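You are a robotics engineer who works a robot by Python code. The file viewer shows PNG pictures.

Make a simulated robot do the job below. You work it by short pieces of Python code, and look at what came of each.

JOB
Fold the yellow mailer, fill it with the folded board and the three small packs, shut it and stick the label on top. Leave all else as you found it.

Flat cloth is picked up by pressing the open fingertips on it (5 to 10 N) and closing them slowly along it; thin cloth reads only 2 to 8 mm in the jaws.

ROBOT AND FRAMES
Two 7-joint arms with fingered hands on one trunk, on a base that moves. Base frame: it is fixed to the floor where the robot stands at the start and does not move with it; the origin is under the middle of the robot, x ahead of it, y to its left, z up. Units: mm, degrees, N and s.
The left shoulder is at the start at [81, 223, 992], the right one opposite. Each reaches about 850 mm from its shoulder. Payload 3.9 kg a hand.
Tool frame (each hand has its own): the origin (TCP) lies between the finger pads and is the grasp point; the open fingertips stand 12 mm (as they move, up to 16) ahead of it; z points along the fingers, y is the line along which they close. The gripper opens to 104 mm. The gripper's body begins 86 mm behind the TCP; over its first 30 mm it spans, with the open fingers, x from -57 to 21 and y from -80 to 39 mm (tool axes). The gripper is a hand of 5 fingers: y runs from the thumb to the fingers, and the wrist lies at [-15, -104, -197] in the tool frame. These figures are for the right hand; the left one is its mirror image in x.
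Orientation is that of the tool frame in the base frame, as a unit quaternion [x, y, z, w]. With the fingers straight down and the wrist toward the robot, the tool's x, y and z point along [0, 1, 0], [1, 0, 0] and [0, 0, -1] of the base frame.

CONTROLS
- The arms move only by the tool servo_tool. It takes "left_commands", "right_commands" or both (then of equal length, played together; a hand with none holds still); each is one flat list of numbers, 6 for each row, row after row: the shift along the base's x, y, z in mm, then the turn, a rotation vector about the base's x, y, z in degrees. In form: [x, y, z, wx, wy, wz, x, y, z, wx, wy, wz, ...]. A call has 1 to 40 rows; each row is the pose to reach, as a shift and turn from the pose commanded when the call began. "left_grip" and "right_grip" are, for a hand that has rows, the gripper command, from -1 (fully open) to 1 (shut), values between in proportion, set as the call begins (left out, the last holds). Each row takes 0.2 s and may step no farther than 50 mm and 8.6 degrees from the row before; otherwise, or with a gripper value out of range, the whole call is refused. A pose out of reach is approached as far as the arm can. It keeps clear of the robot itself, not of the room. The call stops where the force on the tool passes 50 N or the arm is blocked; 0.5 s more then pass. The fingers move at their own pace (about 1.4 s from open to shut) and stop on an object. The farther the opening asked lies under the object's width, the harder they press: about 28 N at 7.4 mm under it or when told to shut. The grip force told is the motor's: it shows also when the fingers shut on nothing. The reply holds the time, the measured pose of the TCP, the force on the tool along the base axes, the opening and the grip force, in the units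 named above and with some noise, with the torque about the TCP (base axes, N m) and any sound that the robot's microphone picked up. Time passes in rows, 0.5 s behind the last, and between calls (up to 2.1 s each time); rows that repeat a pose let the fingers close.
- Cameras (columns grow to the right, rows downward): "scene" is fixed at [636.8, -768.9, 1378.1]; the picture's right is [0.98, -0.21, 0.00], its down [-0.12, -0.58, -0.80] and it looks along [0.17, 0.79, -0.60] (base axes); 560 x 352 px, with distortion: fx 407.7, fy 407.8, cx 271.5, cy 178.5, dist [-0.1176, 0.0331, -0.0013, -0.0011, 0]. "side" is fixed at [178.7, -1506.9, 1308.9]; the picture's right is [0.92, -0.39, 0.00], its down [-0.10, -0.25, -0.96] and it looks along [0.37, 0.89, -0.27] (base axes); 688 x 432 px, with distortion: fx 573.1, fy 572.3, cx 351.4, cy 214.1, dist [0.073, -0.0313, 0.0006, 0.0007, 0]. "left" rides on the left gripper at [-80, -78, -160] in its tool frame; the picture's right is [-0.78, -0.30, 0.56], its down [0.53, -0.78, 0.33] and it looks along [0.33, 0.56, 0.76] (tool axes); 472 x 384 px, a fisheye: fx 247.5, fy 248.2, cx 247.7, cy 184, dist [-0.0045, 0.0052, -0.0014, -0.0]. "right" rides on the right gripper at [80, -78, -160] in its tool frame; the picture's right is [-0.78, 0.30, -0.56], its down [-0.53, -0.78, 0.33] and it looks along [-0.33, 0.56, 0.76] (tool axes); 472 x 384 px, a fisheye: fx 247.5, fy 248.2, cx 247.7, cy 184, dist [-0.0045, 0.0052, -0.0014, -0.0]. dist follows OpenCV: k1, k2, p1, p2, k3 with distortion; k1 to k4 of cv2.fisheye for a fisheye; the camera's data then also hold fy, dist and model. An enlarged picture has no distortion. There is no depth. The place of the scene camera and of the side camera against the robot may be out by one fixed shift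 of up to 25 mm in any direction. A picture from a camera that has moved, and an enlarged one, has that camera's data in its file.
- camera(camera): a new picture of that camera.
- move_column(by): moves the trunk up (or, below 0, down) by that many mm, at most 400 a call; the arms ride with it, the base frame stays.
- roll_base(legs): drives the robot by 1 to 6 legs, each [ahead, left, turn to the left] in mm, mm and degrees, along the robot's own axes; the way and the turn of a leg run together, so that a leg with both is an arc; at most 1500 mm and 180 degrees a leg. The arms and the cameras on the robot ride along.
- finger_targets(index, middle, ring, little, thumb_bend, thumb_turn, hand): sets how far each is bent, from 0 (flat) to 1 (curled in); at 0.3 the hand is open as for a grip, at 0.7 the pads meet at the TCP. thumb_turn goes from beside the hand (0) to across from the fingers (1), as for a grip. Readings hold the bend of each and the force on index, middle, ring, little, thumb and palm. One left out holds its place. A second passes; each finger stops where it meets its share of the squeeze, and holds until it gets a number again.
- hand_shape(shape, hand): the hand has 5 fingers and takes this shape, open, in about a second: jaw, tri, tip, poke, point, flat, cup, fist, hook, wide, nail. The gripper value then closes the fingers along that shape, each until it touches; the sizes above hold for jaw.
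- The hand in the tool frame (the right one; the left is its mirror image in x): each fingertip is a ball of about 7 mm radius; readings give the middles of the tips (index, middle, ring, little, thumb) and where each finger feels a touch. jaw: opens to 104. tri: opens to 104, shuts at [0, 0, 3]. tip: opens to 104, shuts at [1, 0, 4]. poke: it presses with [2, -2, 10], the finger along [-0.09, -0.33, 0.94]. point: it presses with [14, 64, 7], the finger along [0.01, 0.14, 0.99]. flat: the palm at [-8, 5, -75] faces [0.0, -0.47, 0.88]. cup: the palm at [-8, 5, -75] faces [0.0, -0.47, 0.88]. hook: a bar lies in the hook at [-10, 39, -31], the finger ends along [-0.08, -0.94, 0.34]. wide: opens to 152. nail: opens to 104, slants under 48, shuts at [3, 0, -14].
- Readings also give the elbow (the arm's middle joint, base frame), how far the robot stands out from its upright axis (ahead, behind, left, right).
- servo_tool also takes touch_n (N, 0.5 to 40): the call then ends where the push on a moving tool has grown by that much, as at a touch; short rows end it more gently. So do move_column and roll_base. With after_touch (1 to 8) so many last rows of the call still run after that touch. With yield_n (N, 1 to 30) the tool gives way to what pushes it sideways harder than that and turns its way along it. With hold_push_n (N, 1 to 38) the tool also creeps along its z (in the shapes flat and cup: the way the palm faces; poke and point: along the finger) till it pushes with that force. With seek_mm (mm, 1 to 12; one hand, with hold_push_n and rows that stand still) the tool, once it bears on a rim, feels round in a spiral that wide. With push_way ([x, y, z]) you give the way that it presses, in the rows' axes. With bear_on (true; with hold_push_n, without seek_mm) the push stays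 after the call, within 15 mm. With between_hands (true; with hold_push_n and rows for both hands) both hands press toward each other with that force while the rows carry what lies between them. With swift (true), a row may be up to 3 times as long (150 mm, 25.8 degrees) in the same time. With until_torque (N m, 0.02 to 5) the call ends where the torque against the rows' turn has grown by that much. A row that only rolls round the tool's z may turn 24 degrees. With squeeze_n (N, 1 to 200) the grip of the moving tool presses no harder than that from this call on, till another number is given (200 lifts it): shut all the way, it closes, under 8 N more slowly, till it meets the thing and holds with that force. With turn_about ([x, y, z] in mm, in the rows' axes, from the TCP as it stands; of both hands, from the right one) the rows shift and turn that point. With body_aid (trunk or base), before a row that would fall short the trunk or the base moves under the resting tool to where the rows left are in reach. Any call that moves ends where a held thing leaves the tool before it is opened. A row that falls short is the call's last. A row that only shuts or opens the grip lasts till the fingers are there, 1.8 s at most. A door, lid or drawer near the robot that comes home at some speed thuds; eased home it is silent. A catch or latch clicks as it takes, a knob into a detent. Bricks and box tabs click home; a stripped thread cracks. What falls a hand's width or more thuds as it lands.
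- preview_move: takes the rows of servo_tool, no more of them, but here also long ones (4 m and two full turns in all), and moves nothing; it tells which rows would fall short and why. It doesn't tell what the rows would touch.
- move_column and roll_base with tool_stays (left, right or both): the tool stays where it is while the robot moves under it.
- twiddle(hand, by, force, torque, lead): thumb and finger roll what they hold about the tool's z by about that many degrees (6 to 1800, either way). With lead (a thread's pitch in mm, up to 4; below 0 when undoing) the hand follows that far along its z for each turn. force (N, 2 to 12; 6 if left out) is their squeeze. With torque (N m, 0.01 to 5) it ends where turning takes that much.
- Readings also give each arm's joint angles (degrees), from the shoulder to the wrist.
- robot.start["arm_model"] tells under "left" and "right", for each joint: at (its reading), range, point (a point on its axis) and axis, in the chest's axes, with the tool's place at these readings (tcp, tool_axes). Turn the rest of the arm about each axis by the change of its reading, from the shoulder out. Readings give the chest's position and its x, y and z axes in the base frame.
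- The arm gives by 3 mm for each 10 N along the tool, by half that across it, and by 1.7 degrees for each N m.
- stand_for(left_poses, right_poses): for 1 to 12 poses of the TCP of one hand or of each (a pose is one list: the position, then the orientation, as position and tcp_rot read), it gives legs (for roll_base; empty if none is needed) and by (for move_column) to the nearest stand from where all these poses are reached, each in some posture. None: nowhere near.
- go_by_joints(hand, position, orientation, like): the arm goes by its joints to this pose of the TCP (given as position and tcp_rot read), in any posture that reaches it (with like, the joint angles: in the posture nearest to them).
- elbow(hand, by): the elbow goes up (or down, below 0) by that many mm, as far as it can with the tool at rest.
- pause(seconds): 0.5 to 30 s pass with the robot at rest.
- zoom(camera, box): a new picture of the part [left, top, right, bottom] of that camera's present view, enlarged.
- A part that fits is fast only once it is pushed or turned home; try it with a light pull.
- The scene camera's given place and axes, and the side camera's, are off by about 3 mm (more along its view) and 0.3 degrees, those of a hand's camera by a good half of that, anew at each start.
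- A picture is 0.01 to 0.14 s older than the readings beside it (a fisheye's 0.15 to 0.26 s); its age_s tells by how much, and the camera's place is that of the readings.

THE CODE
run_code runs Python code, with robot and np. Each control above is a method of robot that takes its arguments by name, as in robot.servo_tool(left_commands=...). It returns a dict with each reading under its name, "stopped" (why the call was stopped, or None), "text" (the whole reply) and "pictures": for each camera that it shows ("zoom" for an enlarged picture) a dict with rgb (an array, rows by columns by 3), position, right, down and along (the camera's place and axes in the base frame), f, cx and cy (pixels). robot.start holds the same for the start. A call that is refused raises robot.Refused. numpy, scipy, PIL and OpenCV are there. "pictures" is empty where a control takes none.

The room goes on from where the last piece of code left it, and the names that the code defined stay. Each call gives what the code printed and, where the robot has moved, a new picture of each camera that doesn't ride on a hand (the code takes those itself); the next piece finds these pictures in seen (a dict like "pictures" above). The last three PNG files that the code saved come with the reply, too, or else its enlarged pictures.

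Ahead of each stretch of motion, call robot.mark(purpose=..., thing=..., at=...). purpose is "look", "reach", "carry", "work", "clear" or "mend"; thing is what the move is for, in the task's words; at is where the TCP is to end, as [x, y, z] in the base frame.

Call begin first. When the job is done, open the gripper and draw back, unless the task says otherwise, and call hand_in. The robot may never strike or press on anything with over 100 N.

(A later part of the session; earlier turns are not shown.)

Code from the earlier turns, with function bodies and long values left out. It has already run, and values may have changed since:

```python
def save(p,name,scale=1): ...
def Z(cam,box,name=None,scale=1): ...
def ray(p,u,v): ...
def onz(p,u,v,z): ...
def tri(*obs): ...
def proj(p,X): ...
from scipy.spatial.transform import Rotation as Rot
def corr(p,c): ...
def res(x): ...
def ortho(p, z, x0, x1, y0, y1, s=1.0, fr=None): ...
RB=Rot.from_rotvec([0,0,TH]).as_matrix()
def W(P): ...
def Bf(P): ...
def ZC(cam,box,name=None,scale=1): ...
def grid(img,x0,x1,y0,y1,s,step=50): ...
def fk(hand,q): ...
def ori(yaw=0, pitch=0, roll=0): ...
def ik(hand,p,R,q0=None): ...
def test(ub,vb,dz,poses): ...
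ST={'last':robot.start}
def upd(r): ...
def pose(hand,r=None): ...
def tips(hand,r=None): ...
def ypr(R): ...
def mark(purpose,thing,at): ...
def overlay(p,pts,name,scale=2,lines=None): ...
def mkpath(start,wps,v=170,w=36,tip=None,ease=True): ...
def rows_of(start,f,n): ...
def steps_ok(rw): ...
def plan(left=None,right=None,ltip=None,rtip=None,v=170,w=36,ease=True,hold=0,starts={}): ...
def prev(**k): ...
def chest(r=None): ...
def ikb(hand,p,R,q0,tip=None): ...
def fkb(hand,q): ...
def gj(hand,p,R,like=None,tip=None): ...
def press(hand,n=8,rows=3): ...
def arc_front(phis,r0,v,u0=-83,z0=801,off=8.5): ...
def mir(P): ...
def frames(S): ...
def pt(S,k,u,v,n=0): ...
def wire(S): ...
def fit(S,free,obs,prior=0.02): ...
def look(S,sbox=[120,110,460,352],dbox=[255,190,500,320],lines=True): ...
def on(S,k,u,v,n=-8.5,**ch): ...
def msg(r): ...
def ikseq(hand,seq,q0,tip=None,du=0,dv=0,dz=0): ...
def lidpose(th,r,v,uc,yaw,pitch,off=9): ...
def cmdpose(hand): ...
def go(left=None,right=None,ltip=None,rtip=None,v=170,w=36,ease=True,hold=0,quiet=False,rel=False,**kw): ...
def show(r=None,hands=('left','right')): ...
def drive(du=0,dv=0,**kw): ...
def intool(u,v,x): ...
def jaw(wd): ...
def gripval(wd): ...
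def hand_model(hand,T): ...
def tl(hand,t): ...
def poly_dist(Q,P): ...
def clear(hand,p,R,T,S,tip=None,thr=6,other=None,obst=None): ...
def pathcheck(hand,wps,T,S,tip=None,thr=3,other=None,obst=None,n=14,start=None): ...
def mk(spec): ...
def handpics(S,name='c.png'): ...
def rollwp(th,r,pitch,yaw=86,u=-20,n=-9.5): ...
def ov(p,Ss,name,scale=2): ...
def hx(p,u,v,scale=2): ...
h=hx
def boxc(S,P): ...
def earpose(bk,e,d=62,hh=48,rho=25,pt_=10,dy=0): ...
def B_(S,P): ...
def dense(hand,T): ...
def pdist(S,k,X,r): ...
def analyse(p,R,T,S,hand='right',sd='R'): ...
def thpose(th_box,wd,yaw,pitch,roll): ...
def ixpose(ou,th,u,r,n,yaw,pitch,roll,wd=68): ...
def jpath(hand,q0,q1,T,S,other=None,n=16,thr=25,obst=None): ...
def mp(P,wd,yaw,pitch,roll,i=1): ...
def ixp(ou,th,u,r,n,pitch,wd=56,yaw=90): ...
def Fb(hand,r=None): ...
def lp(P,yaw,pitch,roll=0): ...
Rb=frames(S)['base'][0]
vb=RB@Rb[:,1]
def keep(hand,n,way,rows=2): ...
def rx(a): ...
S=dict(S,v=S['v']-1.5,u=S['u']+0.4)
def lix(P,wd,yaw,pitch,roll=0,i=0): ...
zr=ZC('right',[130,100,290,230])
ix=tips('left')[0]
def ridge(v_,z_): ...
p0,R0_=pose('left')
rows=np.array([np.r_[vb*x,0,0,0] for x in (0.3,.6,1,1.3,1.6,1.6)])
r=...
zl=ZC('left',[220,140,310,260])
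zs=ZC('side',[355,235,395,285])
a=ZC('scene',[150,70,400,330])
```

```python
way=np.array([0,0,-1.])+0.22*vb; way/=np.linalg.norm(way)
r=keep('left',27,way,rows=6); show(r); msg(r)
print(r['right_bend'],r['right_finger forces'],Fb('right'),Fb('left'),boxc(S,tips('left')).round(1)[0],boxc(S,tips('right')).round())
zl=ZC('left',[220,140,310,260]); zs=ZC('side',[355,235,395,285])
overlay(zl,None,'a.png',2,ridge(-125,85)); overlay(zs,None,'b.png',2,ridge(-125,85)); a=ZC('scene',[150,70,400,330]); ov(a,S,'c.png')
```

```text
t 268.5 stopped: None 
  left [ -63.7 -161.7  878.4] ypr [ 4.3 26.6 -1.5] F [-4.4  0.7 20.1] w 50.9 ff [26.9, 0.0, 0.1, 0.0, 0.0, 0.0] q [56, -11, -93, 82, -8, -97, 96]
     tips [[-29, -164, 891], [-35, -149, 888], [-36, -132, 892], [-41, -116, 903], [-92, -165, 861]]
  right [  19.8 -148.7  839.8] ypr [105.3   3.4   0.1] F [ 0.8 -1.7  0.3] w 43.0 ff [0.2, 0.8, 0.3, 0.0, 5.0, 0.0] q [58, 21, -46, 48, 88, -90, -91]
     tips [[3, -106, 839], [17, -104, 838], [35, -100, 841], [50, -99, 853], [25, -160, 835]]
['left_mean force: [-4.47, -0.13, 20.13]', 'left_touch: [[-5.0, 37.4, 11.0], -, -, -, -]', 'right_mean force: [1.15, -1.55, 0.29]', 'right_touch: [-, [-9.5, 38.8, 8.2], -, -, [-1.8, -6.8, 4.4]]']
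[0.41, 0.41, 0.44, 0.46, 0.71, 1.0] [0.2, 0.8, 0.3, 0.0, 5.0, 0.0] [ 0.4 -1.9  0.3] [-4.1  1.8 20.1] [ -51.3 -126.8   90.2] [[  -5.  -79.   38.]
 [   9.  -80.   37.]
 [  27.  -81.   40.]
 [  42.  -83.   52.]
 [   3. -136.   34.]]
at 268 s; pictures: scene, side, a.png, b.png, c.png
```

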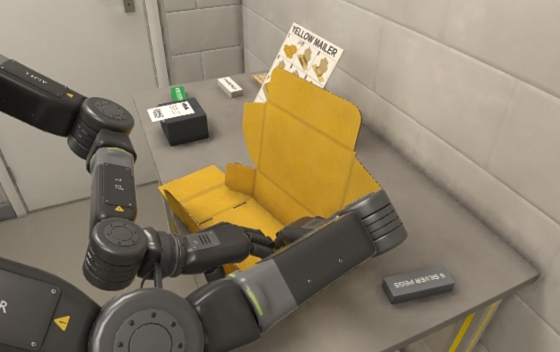

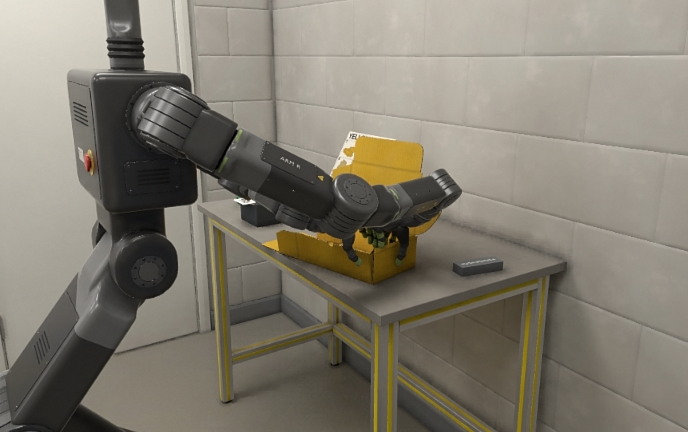

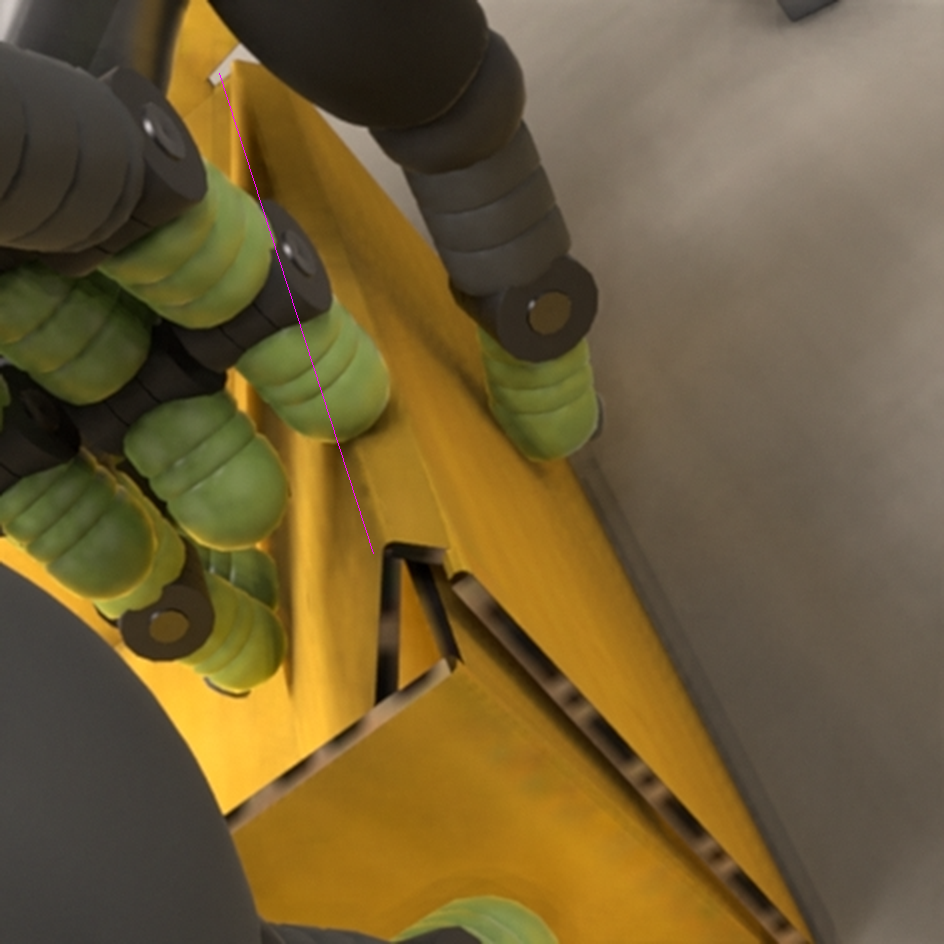

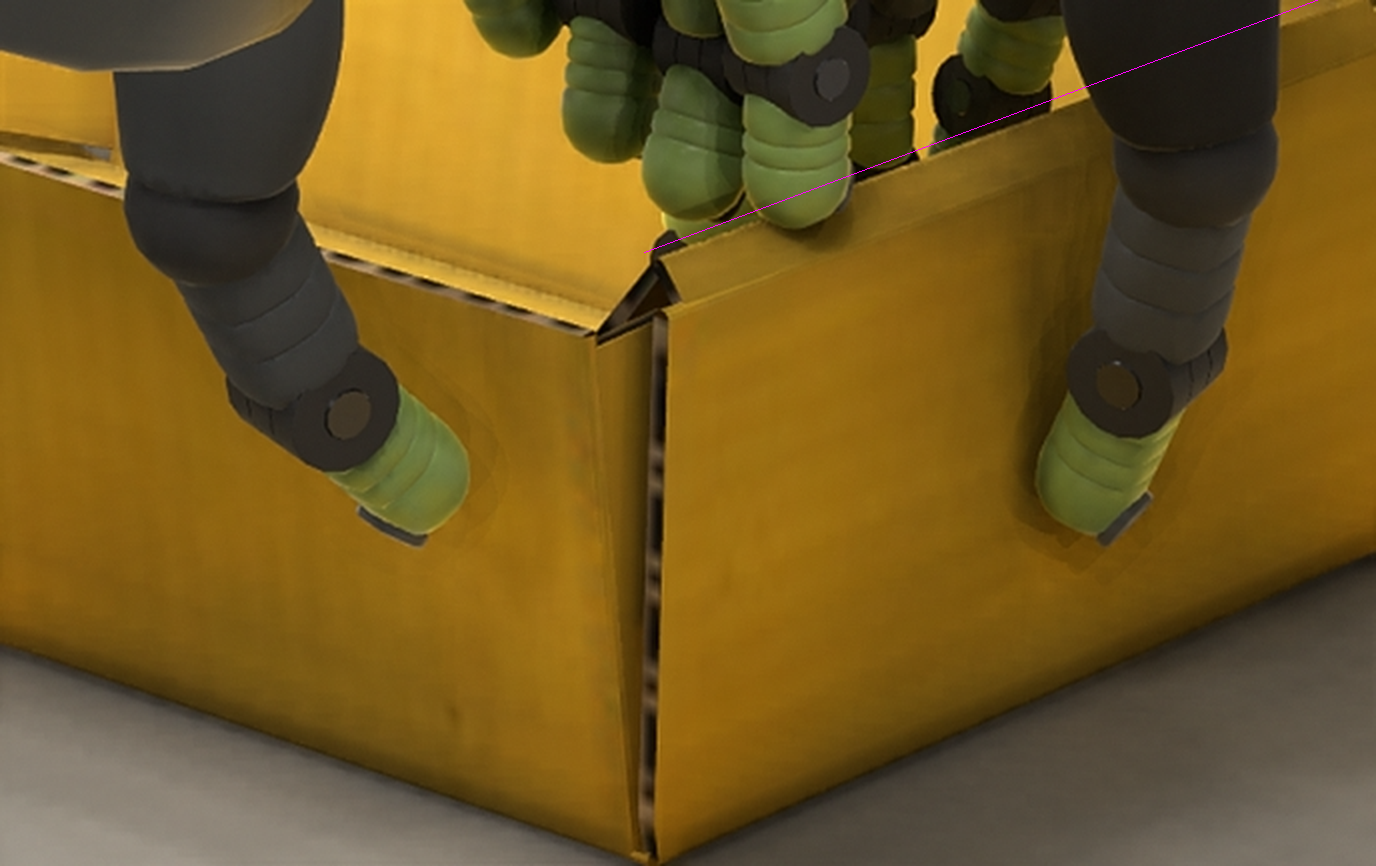

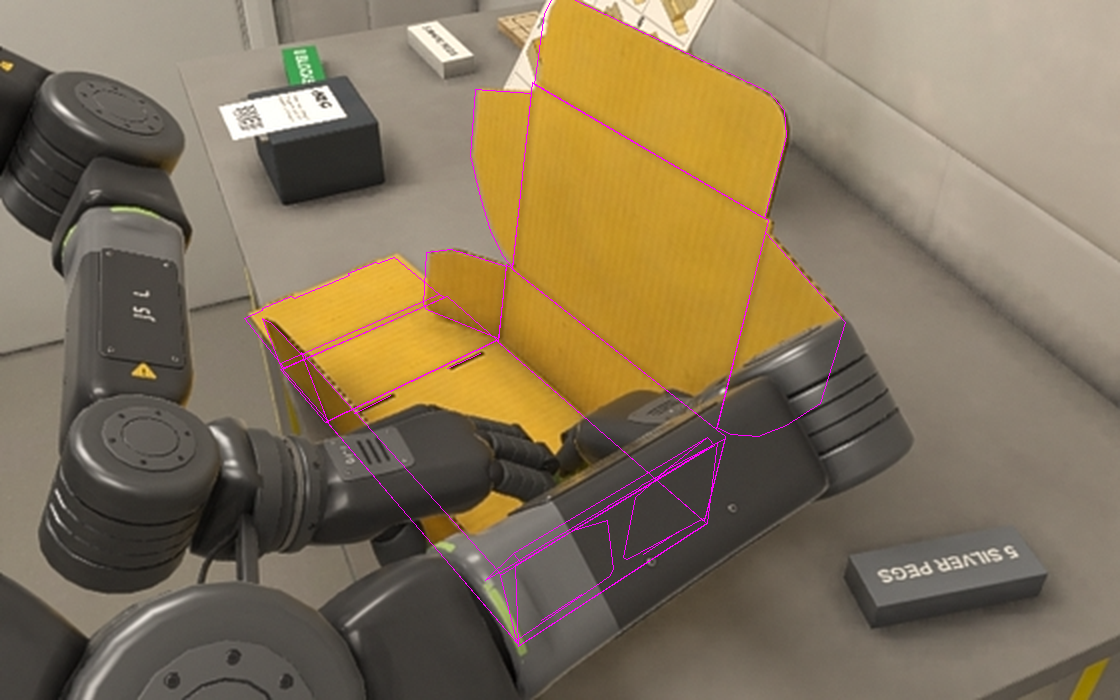

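```python
mark('work','front wall of the yellow mailer: stand it upright',pose('left')[0])
r=keep('left',3.5,[0,0,-1],rows=3); show(r); print(r['left_bend'],boxc(S,tips('left')).round(1),Fb('left'),Fb('right'))
p0,R0_=pose('left'); 
for y in (-30,-25,-20,-15,-10,-5): print(y,boxc(S,p0+R0_@[0,y,3.5]).round(1))
```

```text
t 269.6 stopped: None 
  left [ -59.3 -159.1  883.4] ypr [ 4.5 25.  -0.8] F [ 0.7 -0.4 14.8] w 48.0 ff [10.6, 0.0, 0.0, 0.1, 0.1, 0.0] q [56, -11, -92, 83, -6, -98, 94]
     tips [[-30, -163, 893], [-31, -146, 893], [-32, -129, 897], [-36, -114, 908], [-88, -162, 867]]
  right [  23.5 -148.5  839.3] ypr [105.3   3.4   0.3] F [ 0.1 -1.4  0.7] w 41.8 ff [0.4, 0.4, 0.6, 0.0, 3.9, 0.1] q [58, 21, -46, 49, 88, -90, -90]
     tips [[7, -106, 838], [21, -102, 838], [39, -100, 841], [53, -97, 854], [27, -159, 834]]
[0.53, 0.51, 0.5, 0.5, 0.5, 1.0] [[ -51.4 -125.1   92. ]
 [ -48.1 -109.1   91.7]
 [ -44.7  -92.4   96. ]
 [ -45.3  -76.   106.9]
 [-107.5 -109.8   65.8]] [ 0.6 -0.5 14.8] [-0.3 -1.4  0.7]
-30 [-104.3 -110.    66.5]
-25 [ -99.8 -110.8   68.7]
-20 [ -95.3 -111.5   70.8]
-15 [ -90.9 -112.3   72.9]
-10 [ -86.4 -113.    75. ]
-5 [ -81.9 -113.8   77.1]
at 270 s; pictures: scene, side
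```

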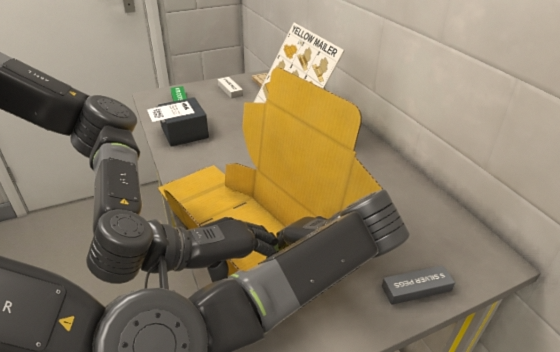

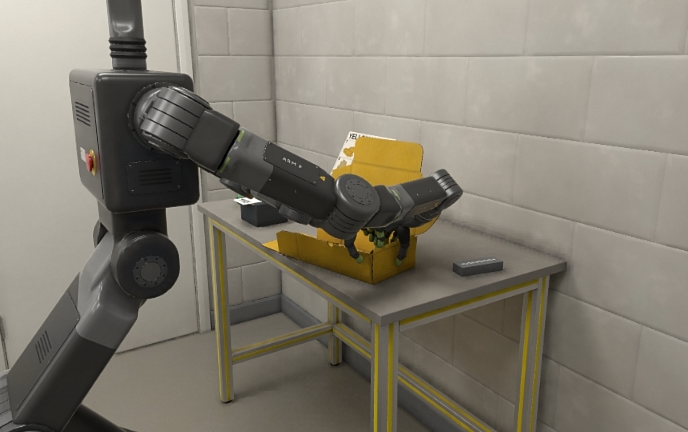

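```python
TL=np.array(ST['last']['left_fingertips']); p0,R0_=pose('left'); ix=p0+R0_@TL[0]
R1=Rot.from_rotvec(R0_[:,0]*np.radians(7)).as_matrix()@R0_
if ypr(R1)[1]<ypr(R0_)[1]: R1=Rot.from_rotvec(-R0_[:,0]*np.radians(7)).as_matrix()@R0_
print(ypr(R1))
r=go(left=[(ix,R1)],ltip=TL[0],w=12,rel=True,hold=2,hold_push_n=4,push_way=[0,0,-1],bear_on=True); print(Fb('left'),Fb('right'),boxc(S,tips('left')).round(1))
p0,R0_=pose('left')
ys=np.arange(-35,-5,.5); us=[boxc(S,p0+R0_@[0,y,3.5])[0] for y in ys]; y=np.interp(-92.3,us,ys); bend=0.5+(y+33)/118; print(y,bend)
r=upd(robot.finger_targets(thumb_bend=float(bend),hand='left')); msg(r); print(r['left_bend'],r['left_finger forces'],Fb('left'),Fb('right'),boxc(S,tips('left')).round(1))
S=dict(S,front=88,rollR=145)
zl=ZC('left',[220,140,330,280]); zs=ZC('side',[345,235,405,305])
ov(zl,S,'a.png'); ov(zs,S,'b.png'); a=ZC('scene',[150,70,400,330]); ov(a,S,'c.png')
```

```text
[ 4.5 32.  -0.8]
t 271.6 stopped: None 
  left [ -59.9 -157.8  880. ] ypr [ 4.4 30.5 -0.8] F [-0.4  0.2  1.7] w 49.2 ff [0.7, 0.0, 0.0, 0.0, 0.0, 0.0] q [55, -11, -96, 82, -12, -99, 97]
     tips [[-31, -161, 892], [-32, -145, 892], [-34, -128, 896], [-39, -112, 907], [-87, -161, 861]]
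[-0.4  0.3  1.7] [-0.1 -1.5  1.2] [[ -51.7 -123.1   91.3]
 [ -49.3 -107.5   91.1]
 [ -46.3  -90.7   95.4]
 [ -48.   -74.1  105.9]
 [-106.  -108.7   59.7]]
-17.544642295510897 0.6309776076651619
['left_mean force: [-0.77, 0.09, 0.44]', 'left_touch: [[-5.3, 29.3, 10.0], -, -, -, [1.1, -11.9, 5.7]]', 'right_mean force: [1.04, -0.46, 0.45]', 'right_touch: [[4.7, 38.2, 7.8], [-9.6, 37.8, 8.0], -, -, [-0.4, -2.5, 4.9]]']
[0.5, 0.51, 0.5, 0.5, 0.62, 1.0] [0.5, 0.1, 0.0, 0.0, 0.2, 0.0] [-0.7  0.4  0.4] [ 0.7 -0.9  0.4] [[ -50.4 -125.1   91.6]
 [ -49.4 -107.6   91.2]
 [ -46.4  -90.8   95.5]
 [ -48.   -74.2  106. ]
 [ -92.9 -110.2   66.8]]
at 273 s; pictures: scene, side, a.png, b.png, c.png
```

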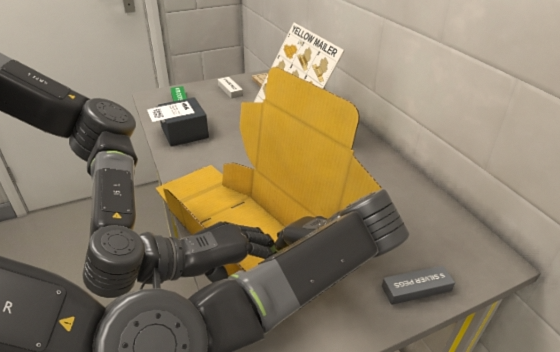

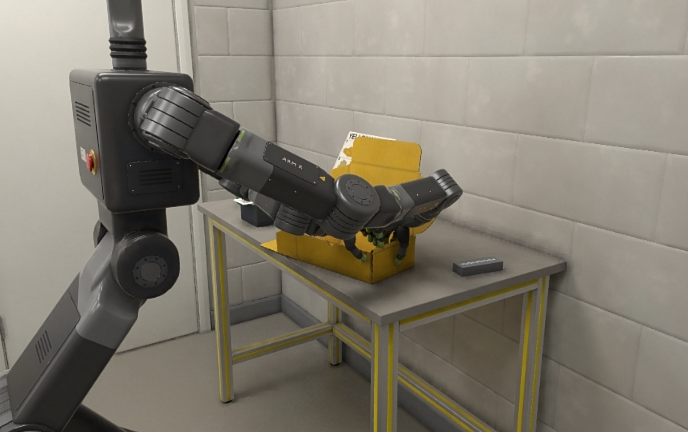

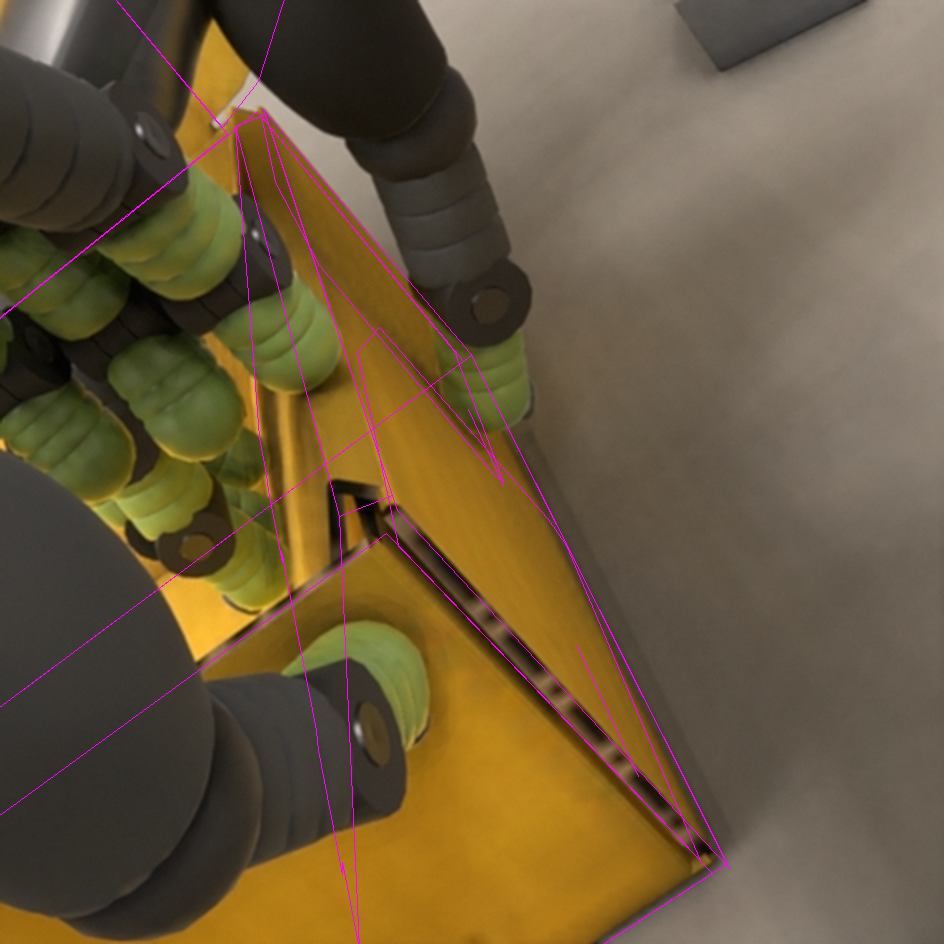

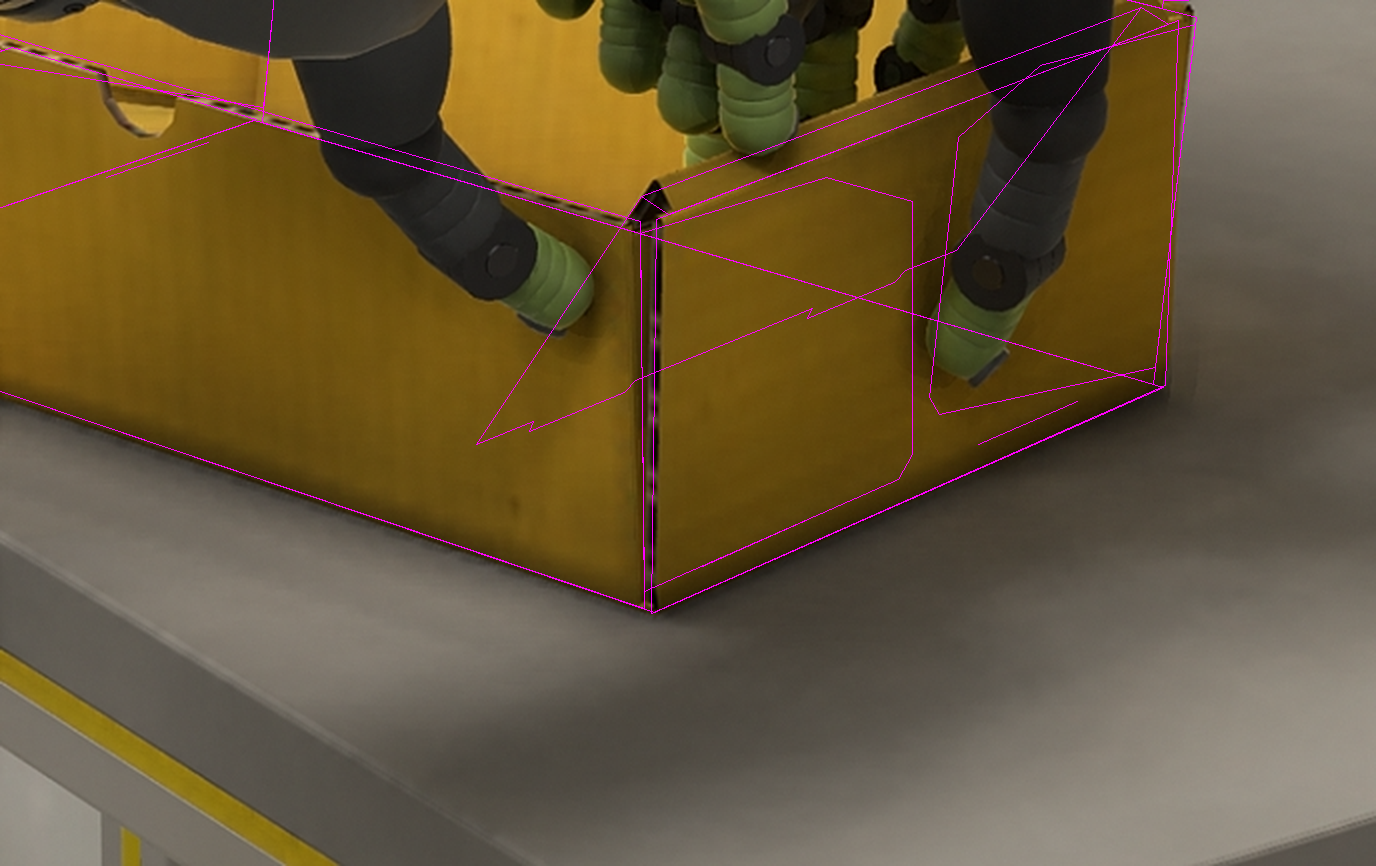

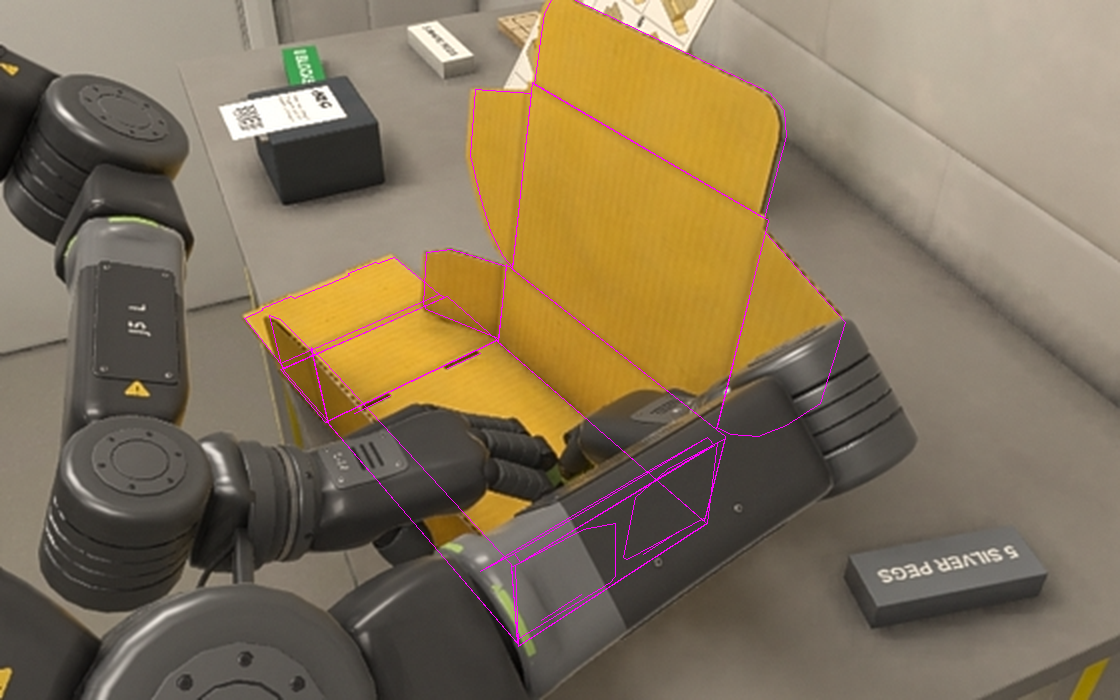

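```python
mark('work','right wall of the yellow mailer: clamp it against the front wall',pose('right')[0])
r=upd(robot.servo_tool(right_commands=[0]*6,squeeze_n=22)); print(r['stopped'])
r=upd(robot.finger_targets(index=0.56,middle=0.56,ring=0.55,thumb_bend=0.78,hand='right')); msg(r); print(r['right_bend'],r['right_finger forces'],Fb('right'),Fb('left'),boxc(S,tips('right')).round())
r=keep('right',13,[0,0,-1],rows=3); show(r); print(r['right_bend'],r['right_finger forces'],Fb('right'),Fb('left'),boxc(S,tips('right')).round())
zl=ZC('left',[220,140,330,280]); zs=ZC('side',[345,235,405,305])
ov(zl,S,'a.png'); ov(zs,S,'b.png'); a=ZC('scene',[150,70,400,330]); ov(a,S,'c.png')
```

```text
None
['left_mean force: [-2.9, 1.93, 0.86]', 'left_touch: [-, [7.1, 29.2, 11.7], -, -, [0.8, -15.0, 9.0]]', 'right_mean force: [3.06, -1.67, 0.05]', 'right_touch: [[6.2, 36.3, 8.0], [-10.3, 34.8, 6.8], [-26.8, 32.2, 2.6], -, [1.8, 2.6, 1.2]]']
[0.44, 0.45, 0.48, 0.45, 0.78, 1.0] [3.9, 3.2, 3.4, 0.1, 15.0, 0.0] [ 2.1 -2.8  0. ] [-1.8  3.   0.9] [[  -5.  -82.   36.]
 [  11.  -82.   36.]
 [  29.  -87.   38.]
 [  43.  -80.   53.]
 [  -1. -124.   36.]]
t 277.1 stopped: None 
  left [ -62.  -157.9  878.1] ypr [ 4.6 30.5 -0.7] F [-2.   2.7  0.1] w 31.0 ff [0.1, 2.8, 0.1, 0.1, 1.8, 0.0] q [55, -11, -96, 82, -12, -99, 97]
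     tips [[-31, -162, 891], [-33, -145, 891], [-36, -128, 895], [-42, -113, 905], [-72, -160, 871]]
  right [  21.3 -147.8  836.3] ypr [105.6   3.9  -0.1] F [ 1.  -4.4  7.7] w 26.8 ff [4.6, 4.1, 4.5, 0.1, 17.8, 0.0] q [57, 21, -46, 48, 88, -90, -91]
     tips [[5, -110, 834], [20, -107, 834], [38, -107, 838], [51, -97, 852], [18, -149, 834]]
[0.44, 0.45, 0.48, 0.45, 0.79, 1.0] [4.6, 4.1, 4.5, 0.1, 17.8, 0.0] [-0.1 -4.5  7.7] [-1.3  3.1  0.2] [[  -5.  -83.   33.]
 [  11.  -83.   33.]
 [  28.  -88.   37.]
 [  43.  -81.   51.]
 [  -2. -124.   33.]]
at 277 s; pictures: scene, side, a.png, b.png, c.png
```

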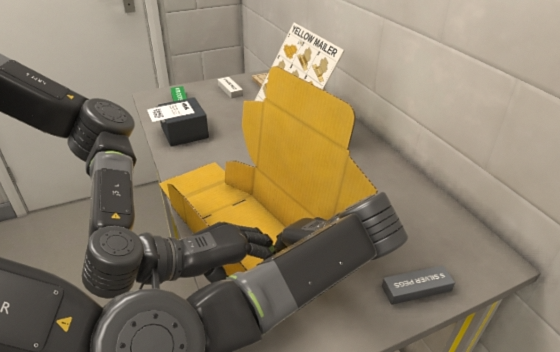

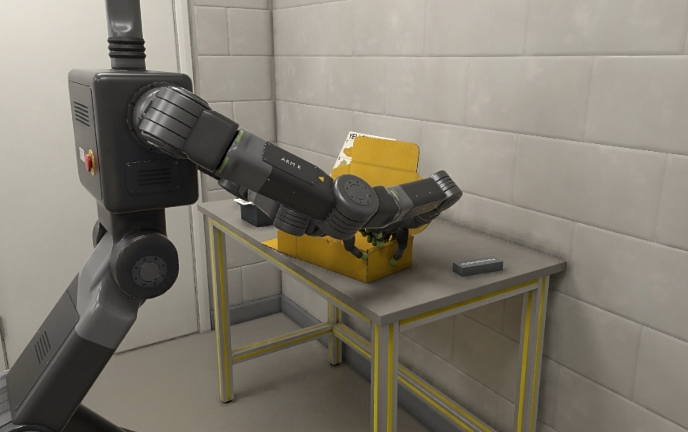

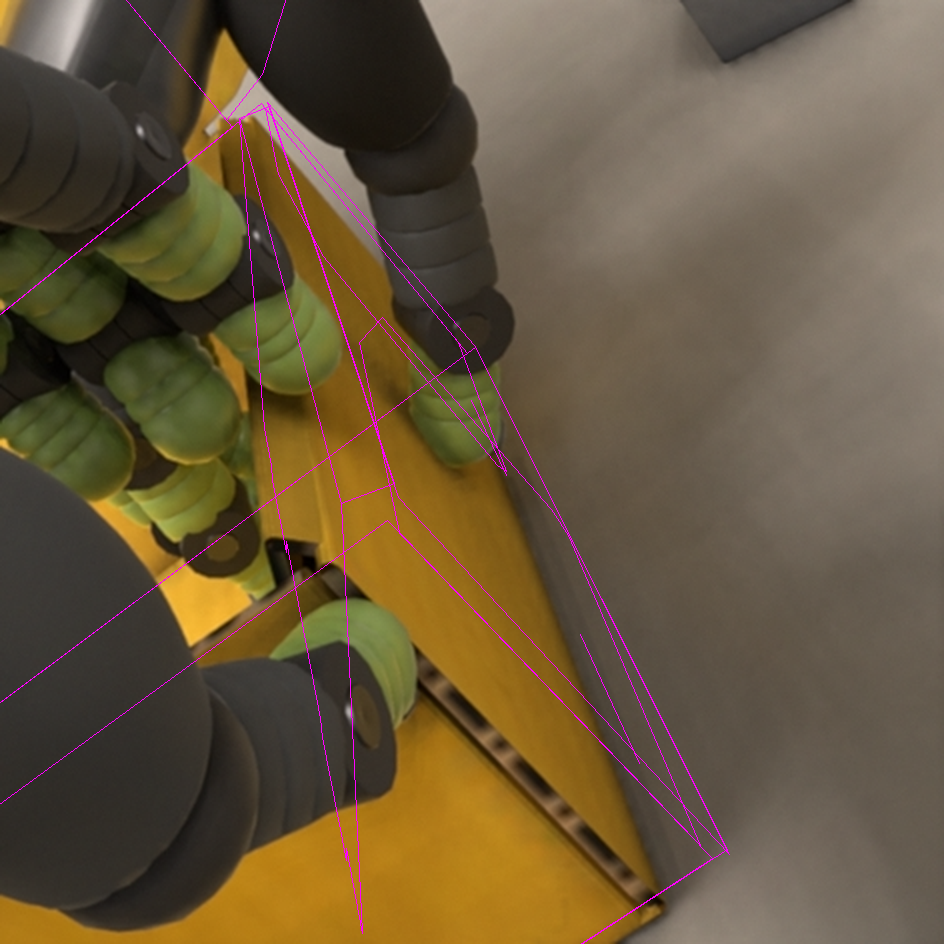

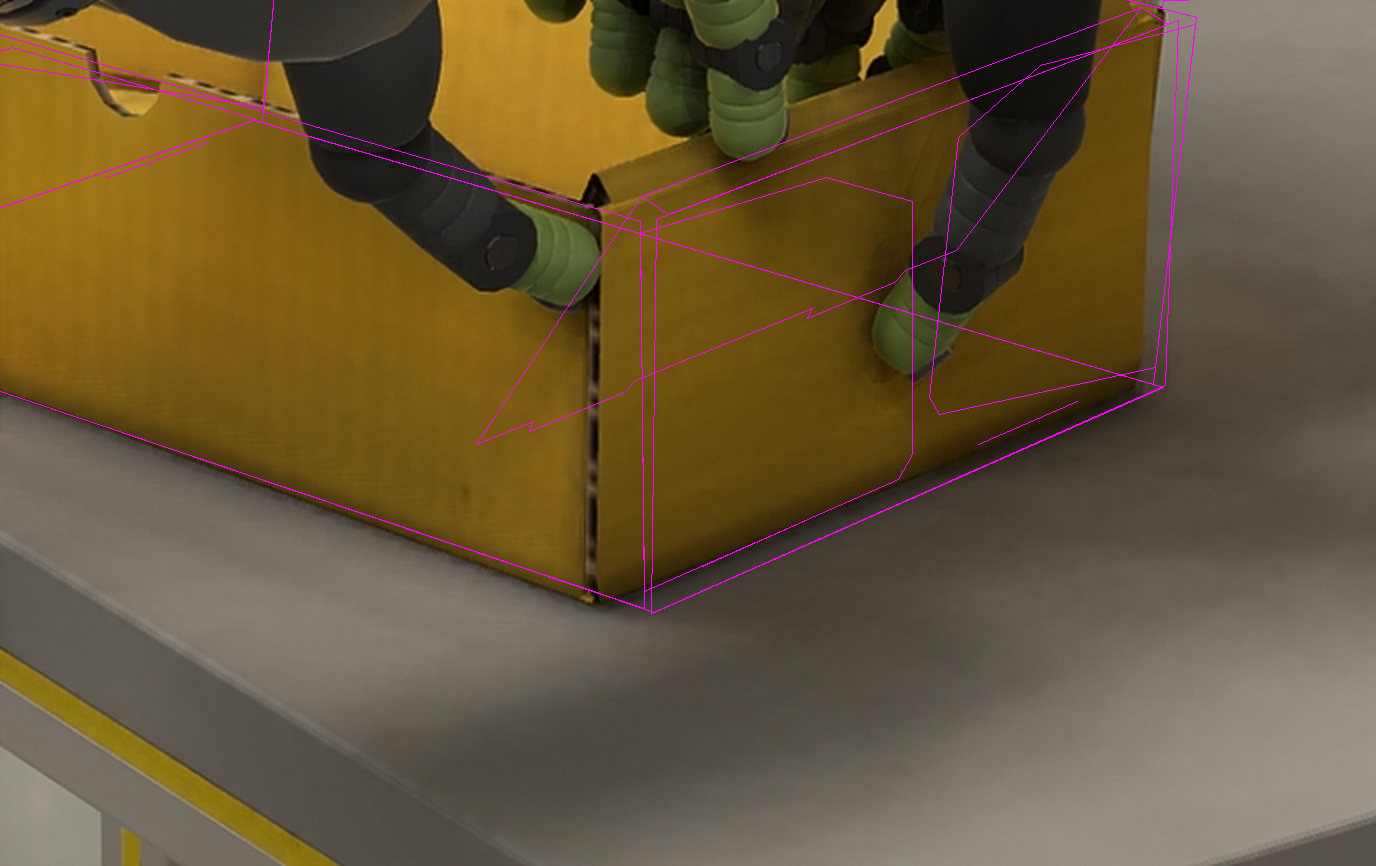

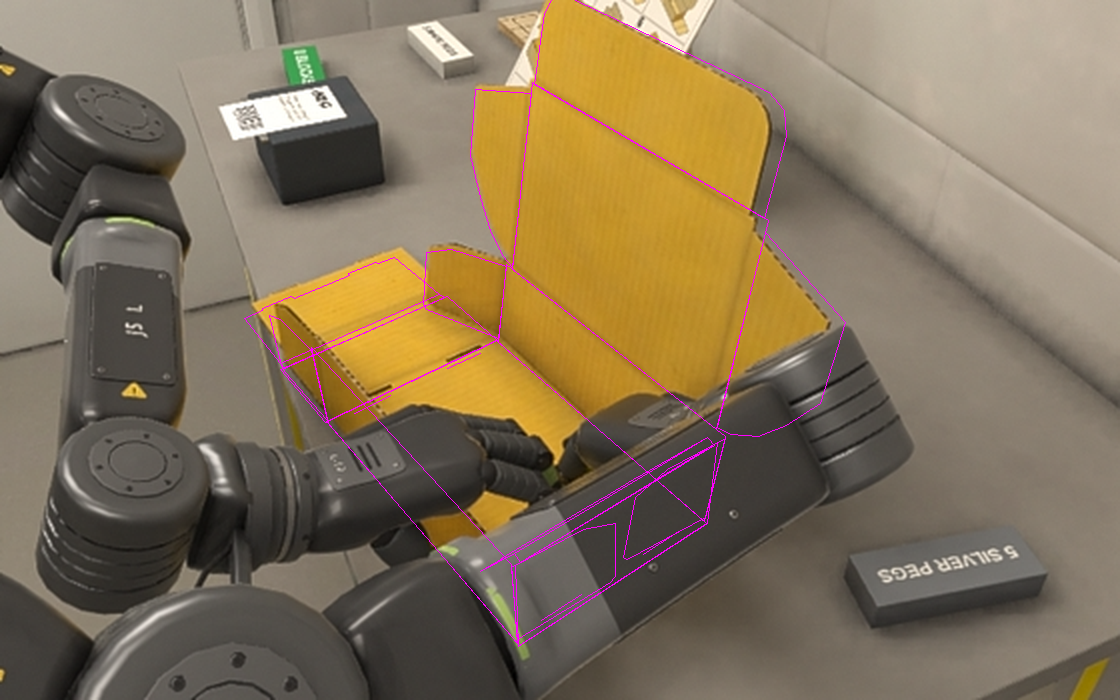

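```python
obs=[(h(zs,597,603),'outR',(-82.5,-128,-1)),(h(zs,1140,385),'outR',(82.5,-128,-1)),(h(zs,598,208),'outR',(-82.5,-207,0)),(h(zl,662,910),'outR',(-82.5,-128,-1)),(h(zl,333,567),'outR',(-82.5,-207,0)),(h(zl,305,570),'front',(-160,-125.5,0)),
(h(a,402,248),'inL',(76,289.5,0)),(h(a,252,303),'inL',(-76,289.5,0)),(h(a,464,353),'base',(43.5,122,1.3)),(h(a,830,325),'wR',(288,-187,0)),(h(a,476,86),'wL',(288,187,0)),(h(a,751,213),'lid',(319,-117,0)),(h(a,510,261),'back',(159,125.5,0)),(h(a,278,304),'efL',(-142,203,0)),(h(a,427,247),'ebL',(142,203,0))]
S1=fit(S,['u','v','yaw','back','lid','front','outR','ebL'],obs); S=S1
Rb=frames(S)['base'][0]; vb=RB@Rb[:,1]; ub=RB@Rb[:,0]
def endpose(bk,vv,hh,rho,pt_,dy=0):
    s=dict(S,back=bk); Re,te=frames(s)['back']; U,V,N=Re.T
    z=-U*np.cos(np.radians(rho))-V*np.sin(np.radians(rho)); y=-N; x=np.cross(y,z)
    R=np.c_[x,y,z]@Rot.from_euler('x',-pt_,degrees=True).as_matrix()
    R=Rot.from_rotvec(U*np.radians(dy)).as_matrix()@R
    return pt(s,'back',81.5+hh,vv,0),R
q=ST['last']['left_joint angles']
for vv,hh,rho,pt_,dy in ((118,45,55,0,0),(118,45,55,10,0),(125,48,50,10,0),(132,48,45,10,0),(132,48,45,20,0),(118,45,62,15,0)):
    p,R=endpose(S['back'],vv,hh,rho,pt_,dy)
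    print((vv,hh,rho,pt_,dy),ypr(R),boxc(S,p+tl('left',jaw(3))@R.T).round().tolist())
    print('   ',clear('left',p,R,jaw(50),S,thr=4),'|',clear('left',p,R,jaw(3),dict(S,ebL=8),thr=2)); ikseq('left',[(p,R)],[40,15,-67,105,15,-97,73])
a=ZC('scene',[150,70,400,330]); ov(a,S,'c.png')
```

```text
rms 1.28 {'u': -11.6, 'v': -18.9, 'yaw': 12.3, 'front': 91.2, 'back': 82.0, 'lid': 1.6, 'z': 0, 'tuck': -2, 'wR': 1.6, 'ebR': 90, 'efR': 87.2, 'outR': 89.0, 'rollR': 145, 'ebL': 28.6, 'tilt': 0, 'roll': 0}
(118, 45, 55, 0, 0) [ 23.5 -13.8 -54.2] [[97.0, 111.0, 46.0], [95.0, 121.0, 32.0], [94.0, 134.0, 21.0], [95.0, 152.0, 16.0], [78.0, 116.0, 44.0]]
    ebL/thumb1 3 | back/index2 -1, ebL/middle2 1
   [ 49. 115. 846.] [ 33.  37. -46.  86.  57. -31.  63.] err 0.0 mg 57 [-336.  414.  986.]
(118, 45, 55, 10, 0) [ 23.5  -3.8 -54.2] [[97.0, 113.0, 47.0], [95.0, 122.0, 33.0], [94.0, 135.0, 22.0], [93.0, 154.0, 17.0], [79.0, 114.0, 43.0]]
     | back/thumb2 -1, ebL/palm -4
   [ 49. 115. 846.] [ 27.  35. -43.  92.  28. -31.  85.] err 0.0 mg 51 [-357.  406.  966.]
(125, 48, 50, 10, 0) [ 21.7  -2.3 -49.3] [[98.0, 119.0, 49.0], [96.0, 130.0, 36.0], [95.0, 144.0, 27.0], [94.0, 163.0, 23.0], [79.0, 121.0, 46.0]]
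    wL/palm 2 | back/thumb2 -1, ebL/thumb2 0
   [ 48. 122. 849.] [ 29.  35. -44.  94.  28. -36.  84.] err 0.0 mg 50 [-351.  410.  972.]
(132, 48, 45, 10, 0) [ 20.2  -1.2 -44.4] [[98.0, 126.0, 49.0], [96.0, 138.0, 37.0], [95.0, 152.0, 28.0], [94.0, 172.0, 27.0], [79.0, 129.0, 46.0]]
    wL/palm 1 | back/thumb2 -0, ebL/thumb2 -1, wL/palm 1
   [ 46. 129. 849.] [ 31.  36. -45.  95.  27. -41.  82.] err 0.0 mg 48 [-344.  414.  979.]
(132, 48, 45, 20, 0) [ 20.2   8.8 -44.4] [[98.0, 127.0, 50.0], [96.0, 139.0, 38.0], [95.0, 153.0, 30.0], [92.0, 173.0, 28.0], [80.0, 128.0, 44.0]]
    wL/index1 0 | back/thumb2 -1, ebL/thumb2 -2, wL/index1 0
   [ 46. 129. 849.] [ 24.  32. -41.  99.   6. -43.  93.] err 0.0 mg 45 [-367.  394.  952.]
(118, 45, 62, 15, 0) [ 27.   -1.7 -61. ] [[98.0, 114.0, 48.0], [95.0, 122.0, 33.0], [94.0, 133.0, 21.0], [91.0, 151.0, 14.0], [79.0, 113.0, 43.0]]
    ebL/palm 2 | back/thumb2 -1, ebL/palm -7
   [ 49. 115. 846.] [ 19.  29. -34.  93.  19. -26.  89.] err 0.0 mg 51 [-386.  381.  936.]
at 277 s; pictures: c.png
```

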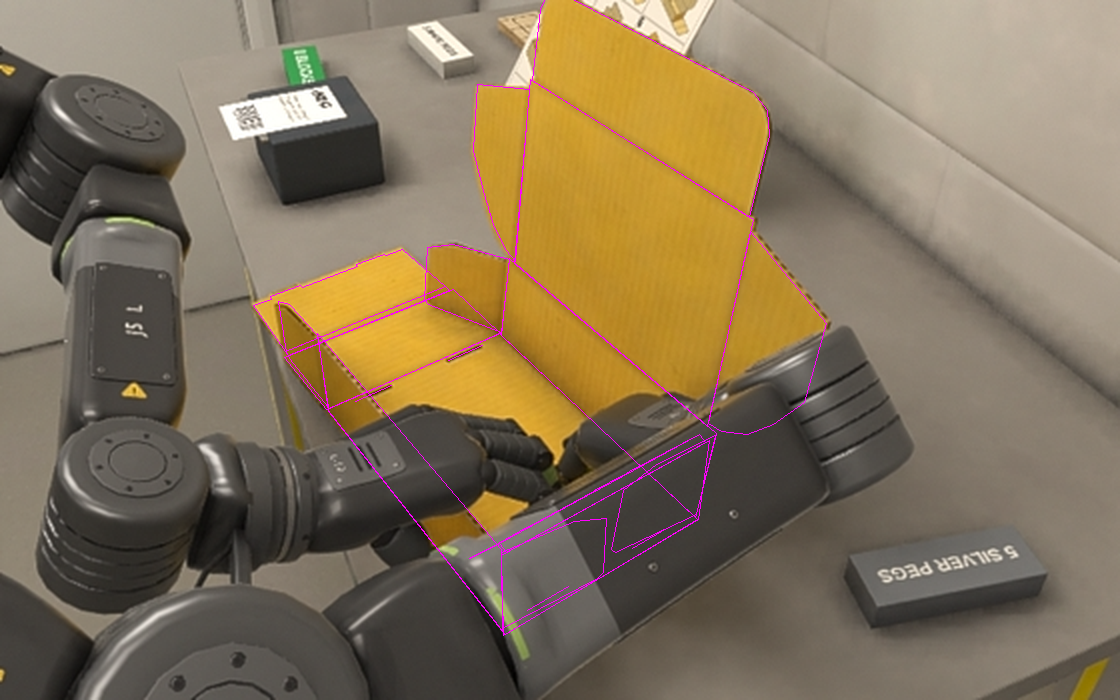

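```python
TR=np.array(ST['last']['right_fingertips']); OR=('right',)+pose('right')+(TR,)
pE,RE=endpose(S['back'],118,45,55,4)
p0,R0_=pose('left'); TL=np.array(ST['last']['left_fingertips']); TLr=TL*[-1,1,1]
W1=[(p0+Rb@[-3,2,24],R0_)]
W2=[(p0+Rb@[-6,70,52],ori(S['yaw']-8,22,-8)),(B_(S,(-45,110,140)),ori(S['yaw'],10,-28)),(B_(S,(15,205,135)),ori(S['yaw']+6,-2,-48)),(pE-RE[:,2]*112+Rb@[-10,0,0],RE)]
W3=[(pE-RE[:,2]*55+Rb@[-2,0,0],RE)]
OBST={'label':(np.array([-50,457,835.]),np.eye(3),np.array([72,55,38.])),'card':(np.array([215,345,900.]),np.eye(3),np.array([45,132,105.]))}
pathcheck('left',W1,TLr,S,other=OR,thr=3); pathcheck('left',W2+W3+[(pE,RE)],jaw(76),S,other=OR,thr=6,start=W1[-1],obst=OBST,n=30); prev(left=W1+W2+W3+[(pE,RE)])
```

```text
left path: ['1/14: front/thumb2 0, efR/thumb2 0, outR/thumb2 -1, spR/middle2 2, inR/middle2 2, HAND middle2/palm 20', '2/14: front/thumb2 0, efR/thumb2 0, outR/thumb2 -1, HAND middle2/palm 20', '3/14: front/thumb2 1, efR/thumb2 1, outR/thumb2 -1, spR/thumb2 3, inR/thumb2 3, HAND middle2/palm 20', '4/14: front/thumb2 1, efR/thumb2 1, outR/thumb2 -0, spR/thumb2 2, inR/thumb2 2, HAND middle2/palm 20', '5/14: front/thumb2 1, efR/thumb2 2, outR/thumb2 -0, spR/thumb2 2, inR/thumb2 2, HAND middle2/palm 21', '6/14: front/thumb2 2, efR/thumb2 2, outR/thumb2 0, spR/thumb2 2, inR/thumb2 2, HAND middle2/palm 21', '7/14: front/thumb2 2, outR/thumb2 1, spR/thumb2 3, inR/thumb2 3, HAND middle2/palm 21', '8/14: outR/thumb2 2, HAND middle2/palm 21', '9/14: HAND middle2/palm 22', '10/14: HAND middle2/palm 22', '11/14: HAND middle2/palm 22', '12/14: HAND ring2/index1 22', '13/14: HAND ring2/index1 23', '14/14: HAND middle2/index1 23']
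left path: ['1/30: HAND middle2/index1 17', '2/30: HAND index2/index1 24', '30/30: ebL/thumb1 6']
19 rows: every row is in reach
left fingertips at the last pose, as now bent (base frame): [[803.0, -66.0, 846.0], [797.0, -57.0, 832.0], [791.0, -45.0, 820.0], [784.0, -28.0, 815.0], [760.0, -81.0, 847.0]]
at 277 s; pictures: scene, side
```

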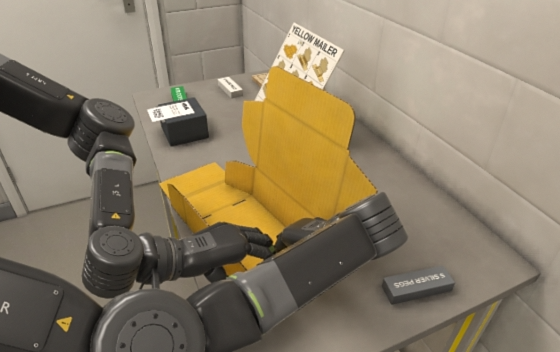

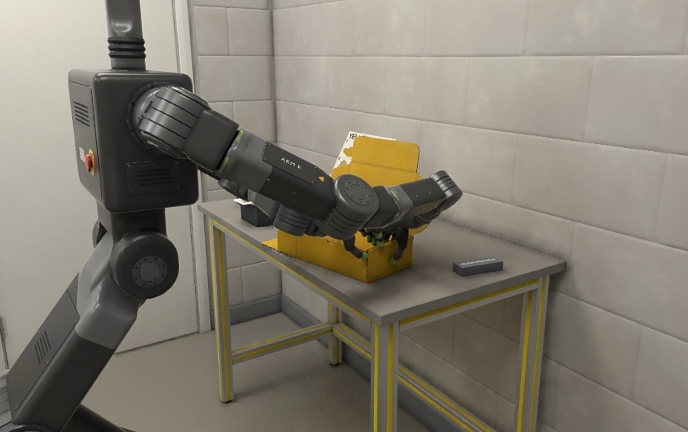

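```python
W1=[(p0+Rb@[-8,5,22],R0_)]
mark('reach','back wall of the yellow mailer',pE)
r=go(left=W1+W2+W3,v=190,w=40,left_grip=gripval(74)); show(r,['right']); print(Fb('right'))
a,b=look(S,sbox=[150,70,400,330])
L2,R2=handpics(S)
```

```text
t 281.5 stopped: None 
  left [ 40.  155.9 877.7] ypr [ 23.   -8.9 -54.4] F [0.  0.  0.2] w 75.5 ff [0.1, 0.0, 0.0, 0.1, 0.0, 0.1] q [42, 50, -62, 95, 46, -23, 87]
     tips [[84, 161, 876], [80, 170, 861], [76, 182, 850], [72, 202, 847], [-2, 142, 879]]
t 281.5 stopped: None 
  right [  20.6 -144.2  833.4] ypr [105.5   4.3  -0.1] F [-2.6 -1.5 12.7] w 26.2 ff [5.5, 4.2, 2.7, 0.1, 9.8, 0.0] q [57, 21, -45, 48, 88, -89, -92]
     tips [[5, -107, 831], [21, -104, 832], [39, -104, 836], [50, -93, 849], [19, -146, 833]]
[-2.9 -0.9 12.7]
at 282 s; pictures: scene, side, a.png, b.png, c.png
```

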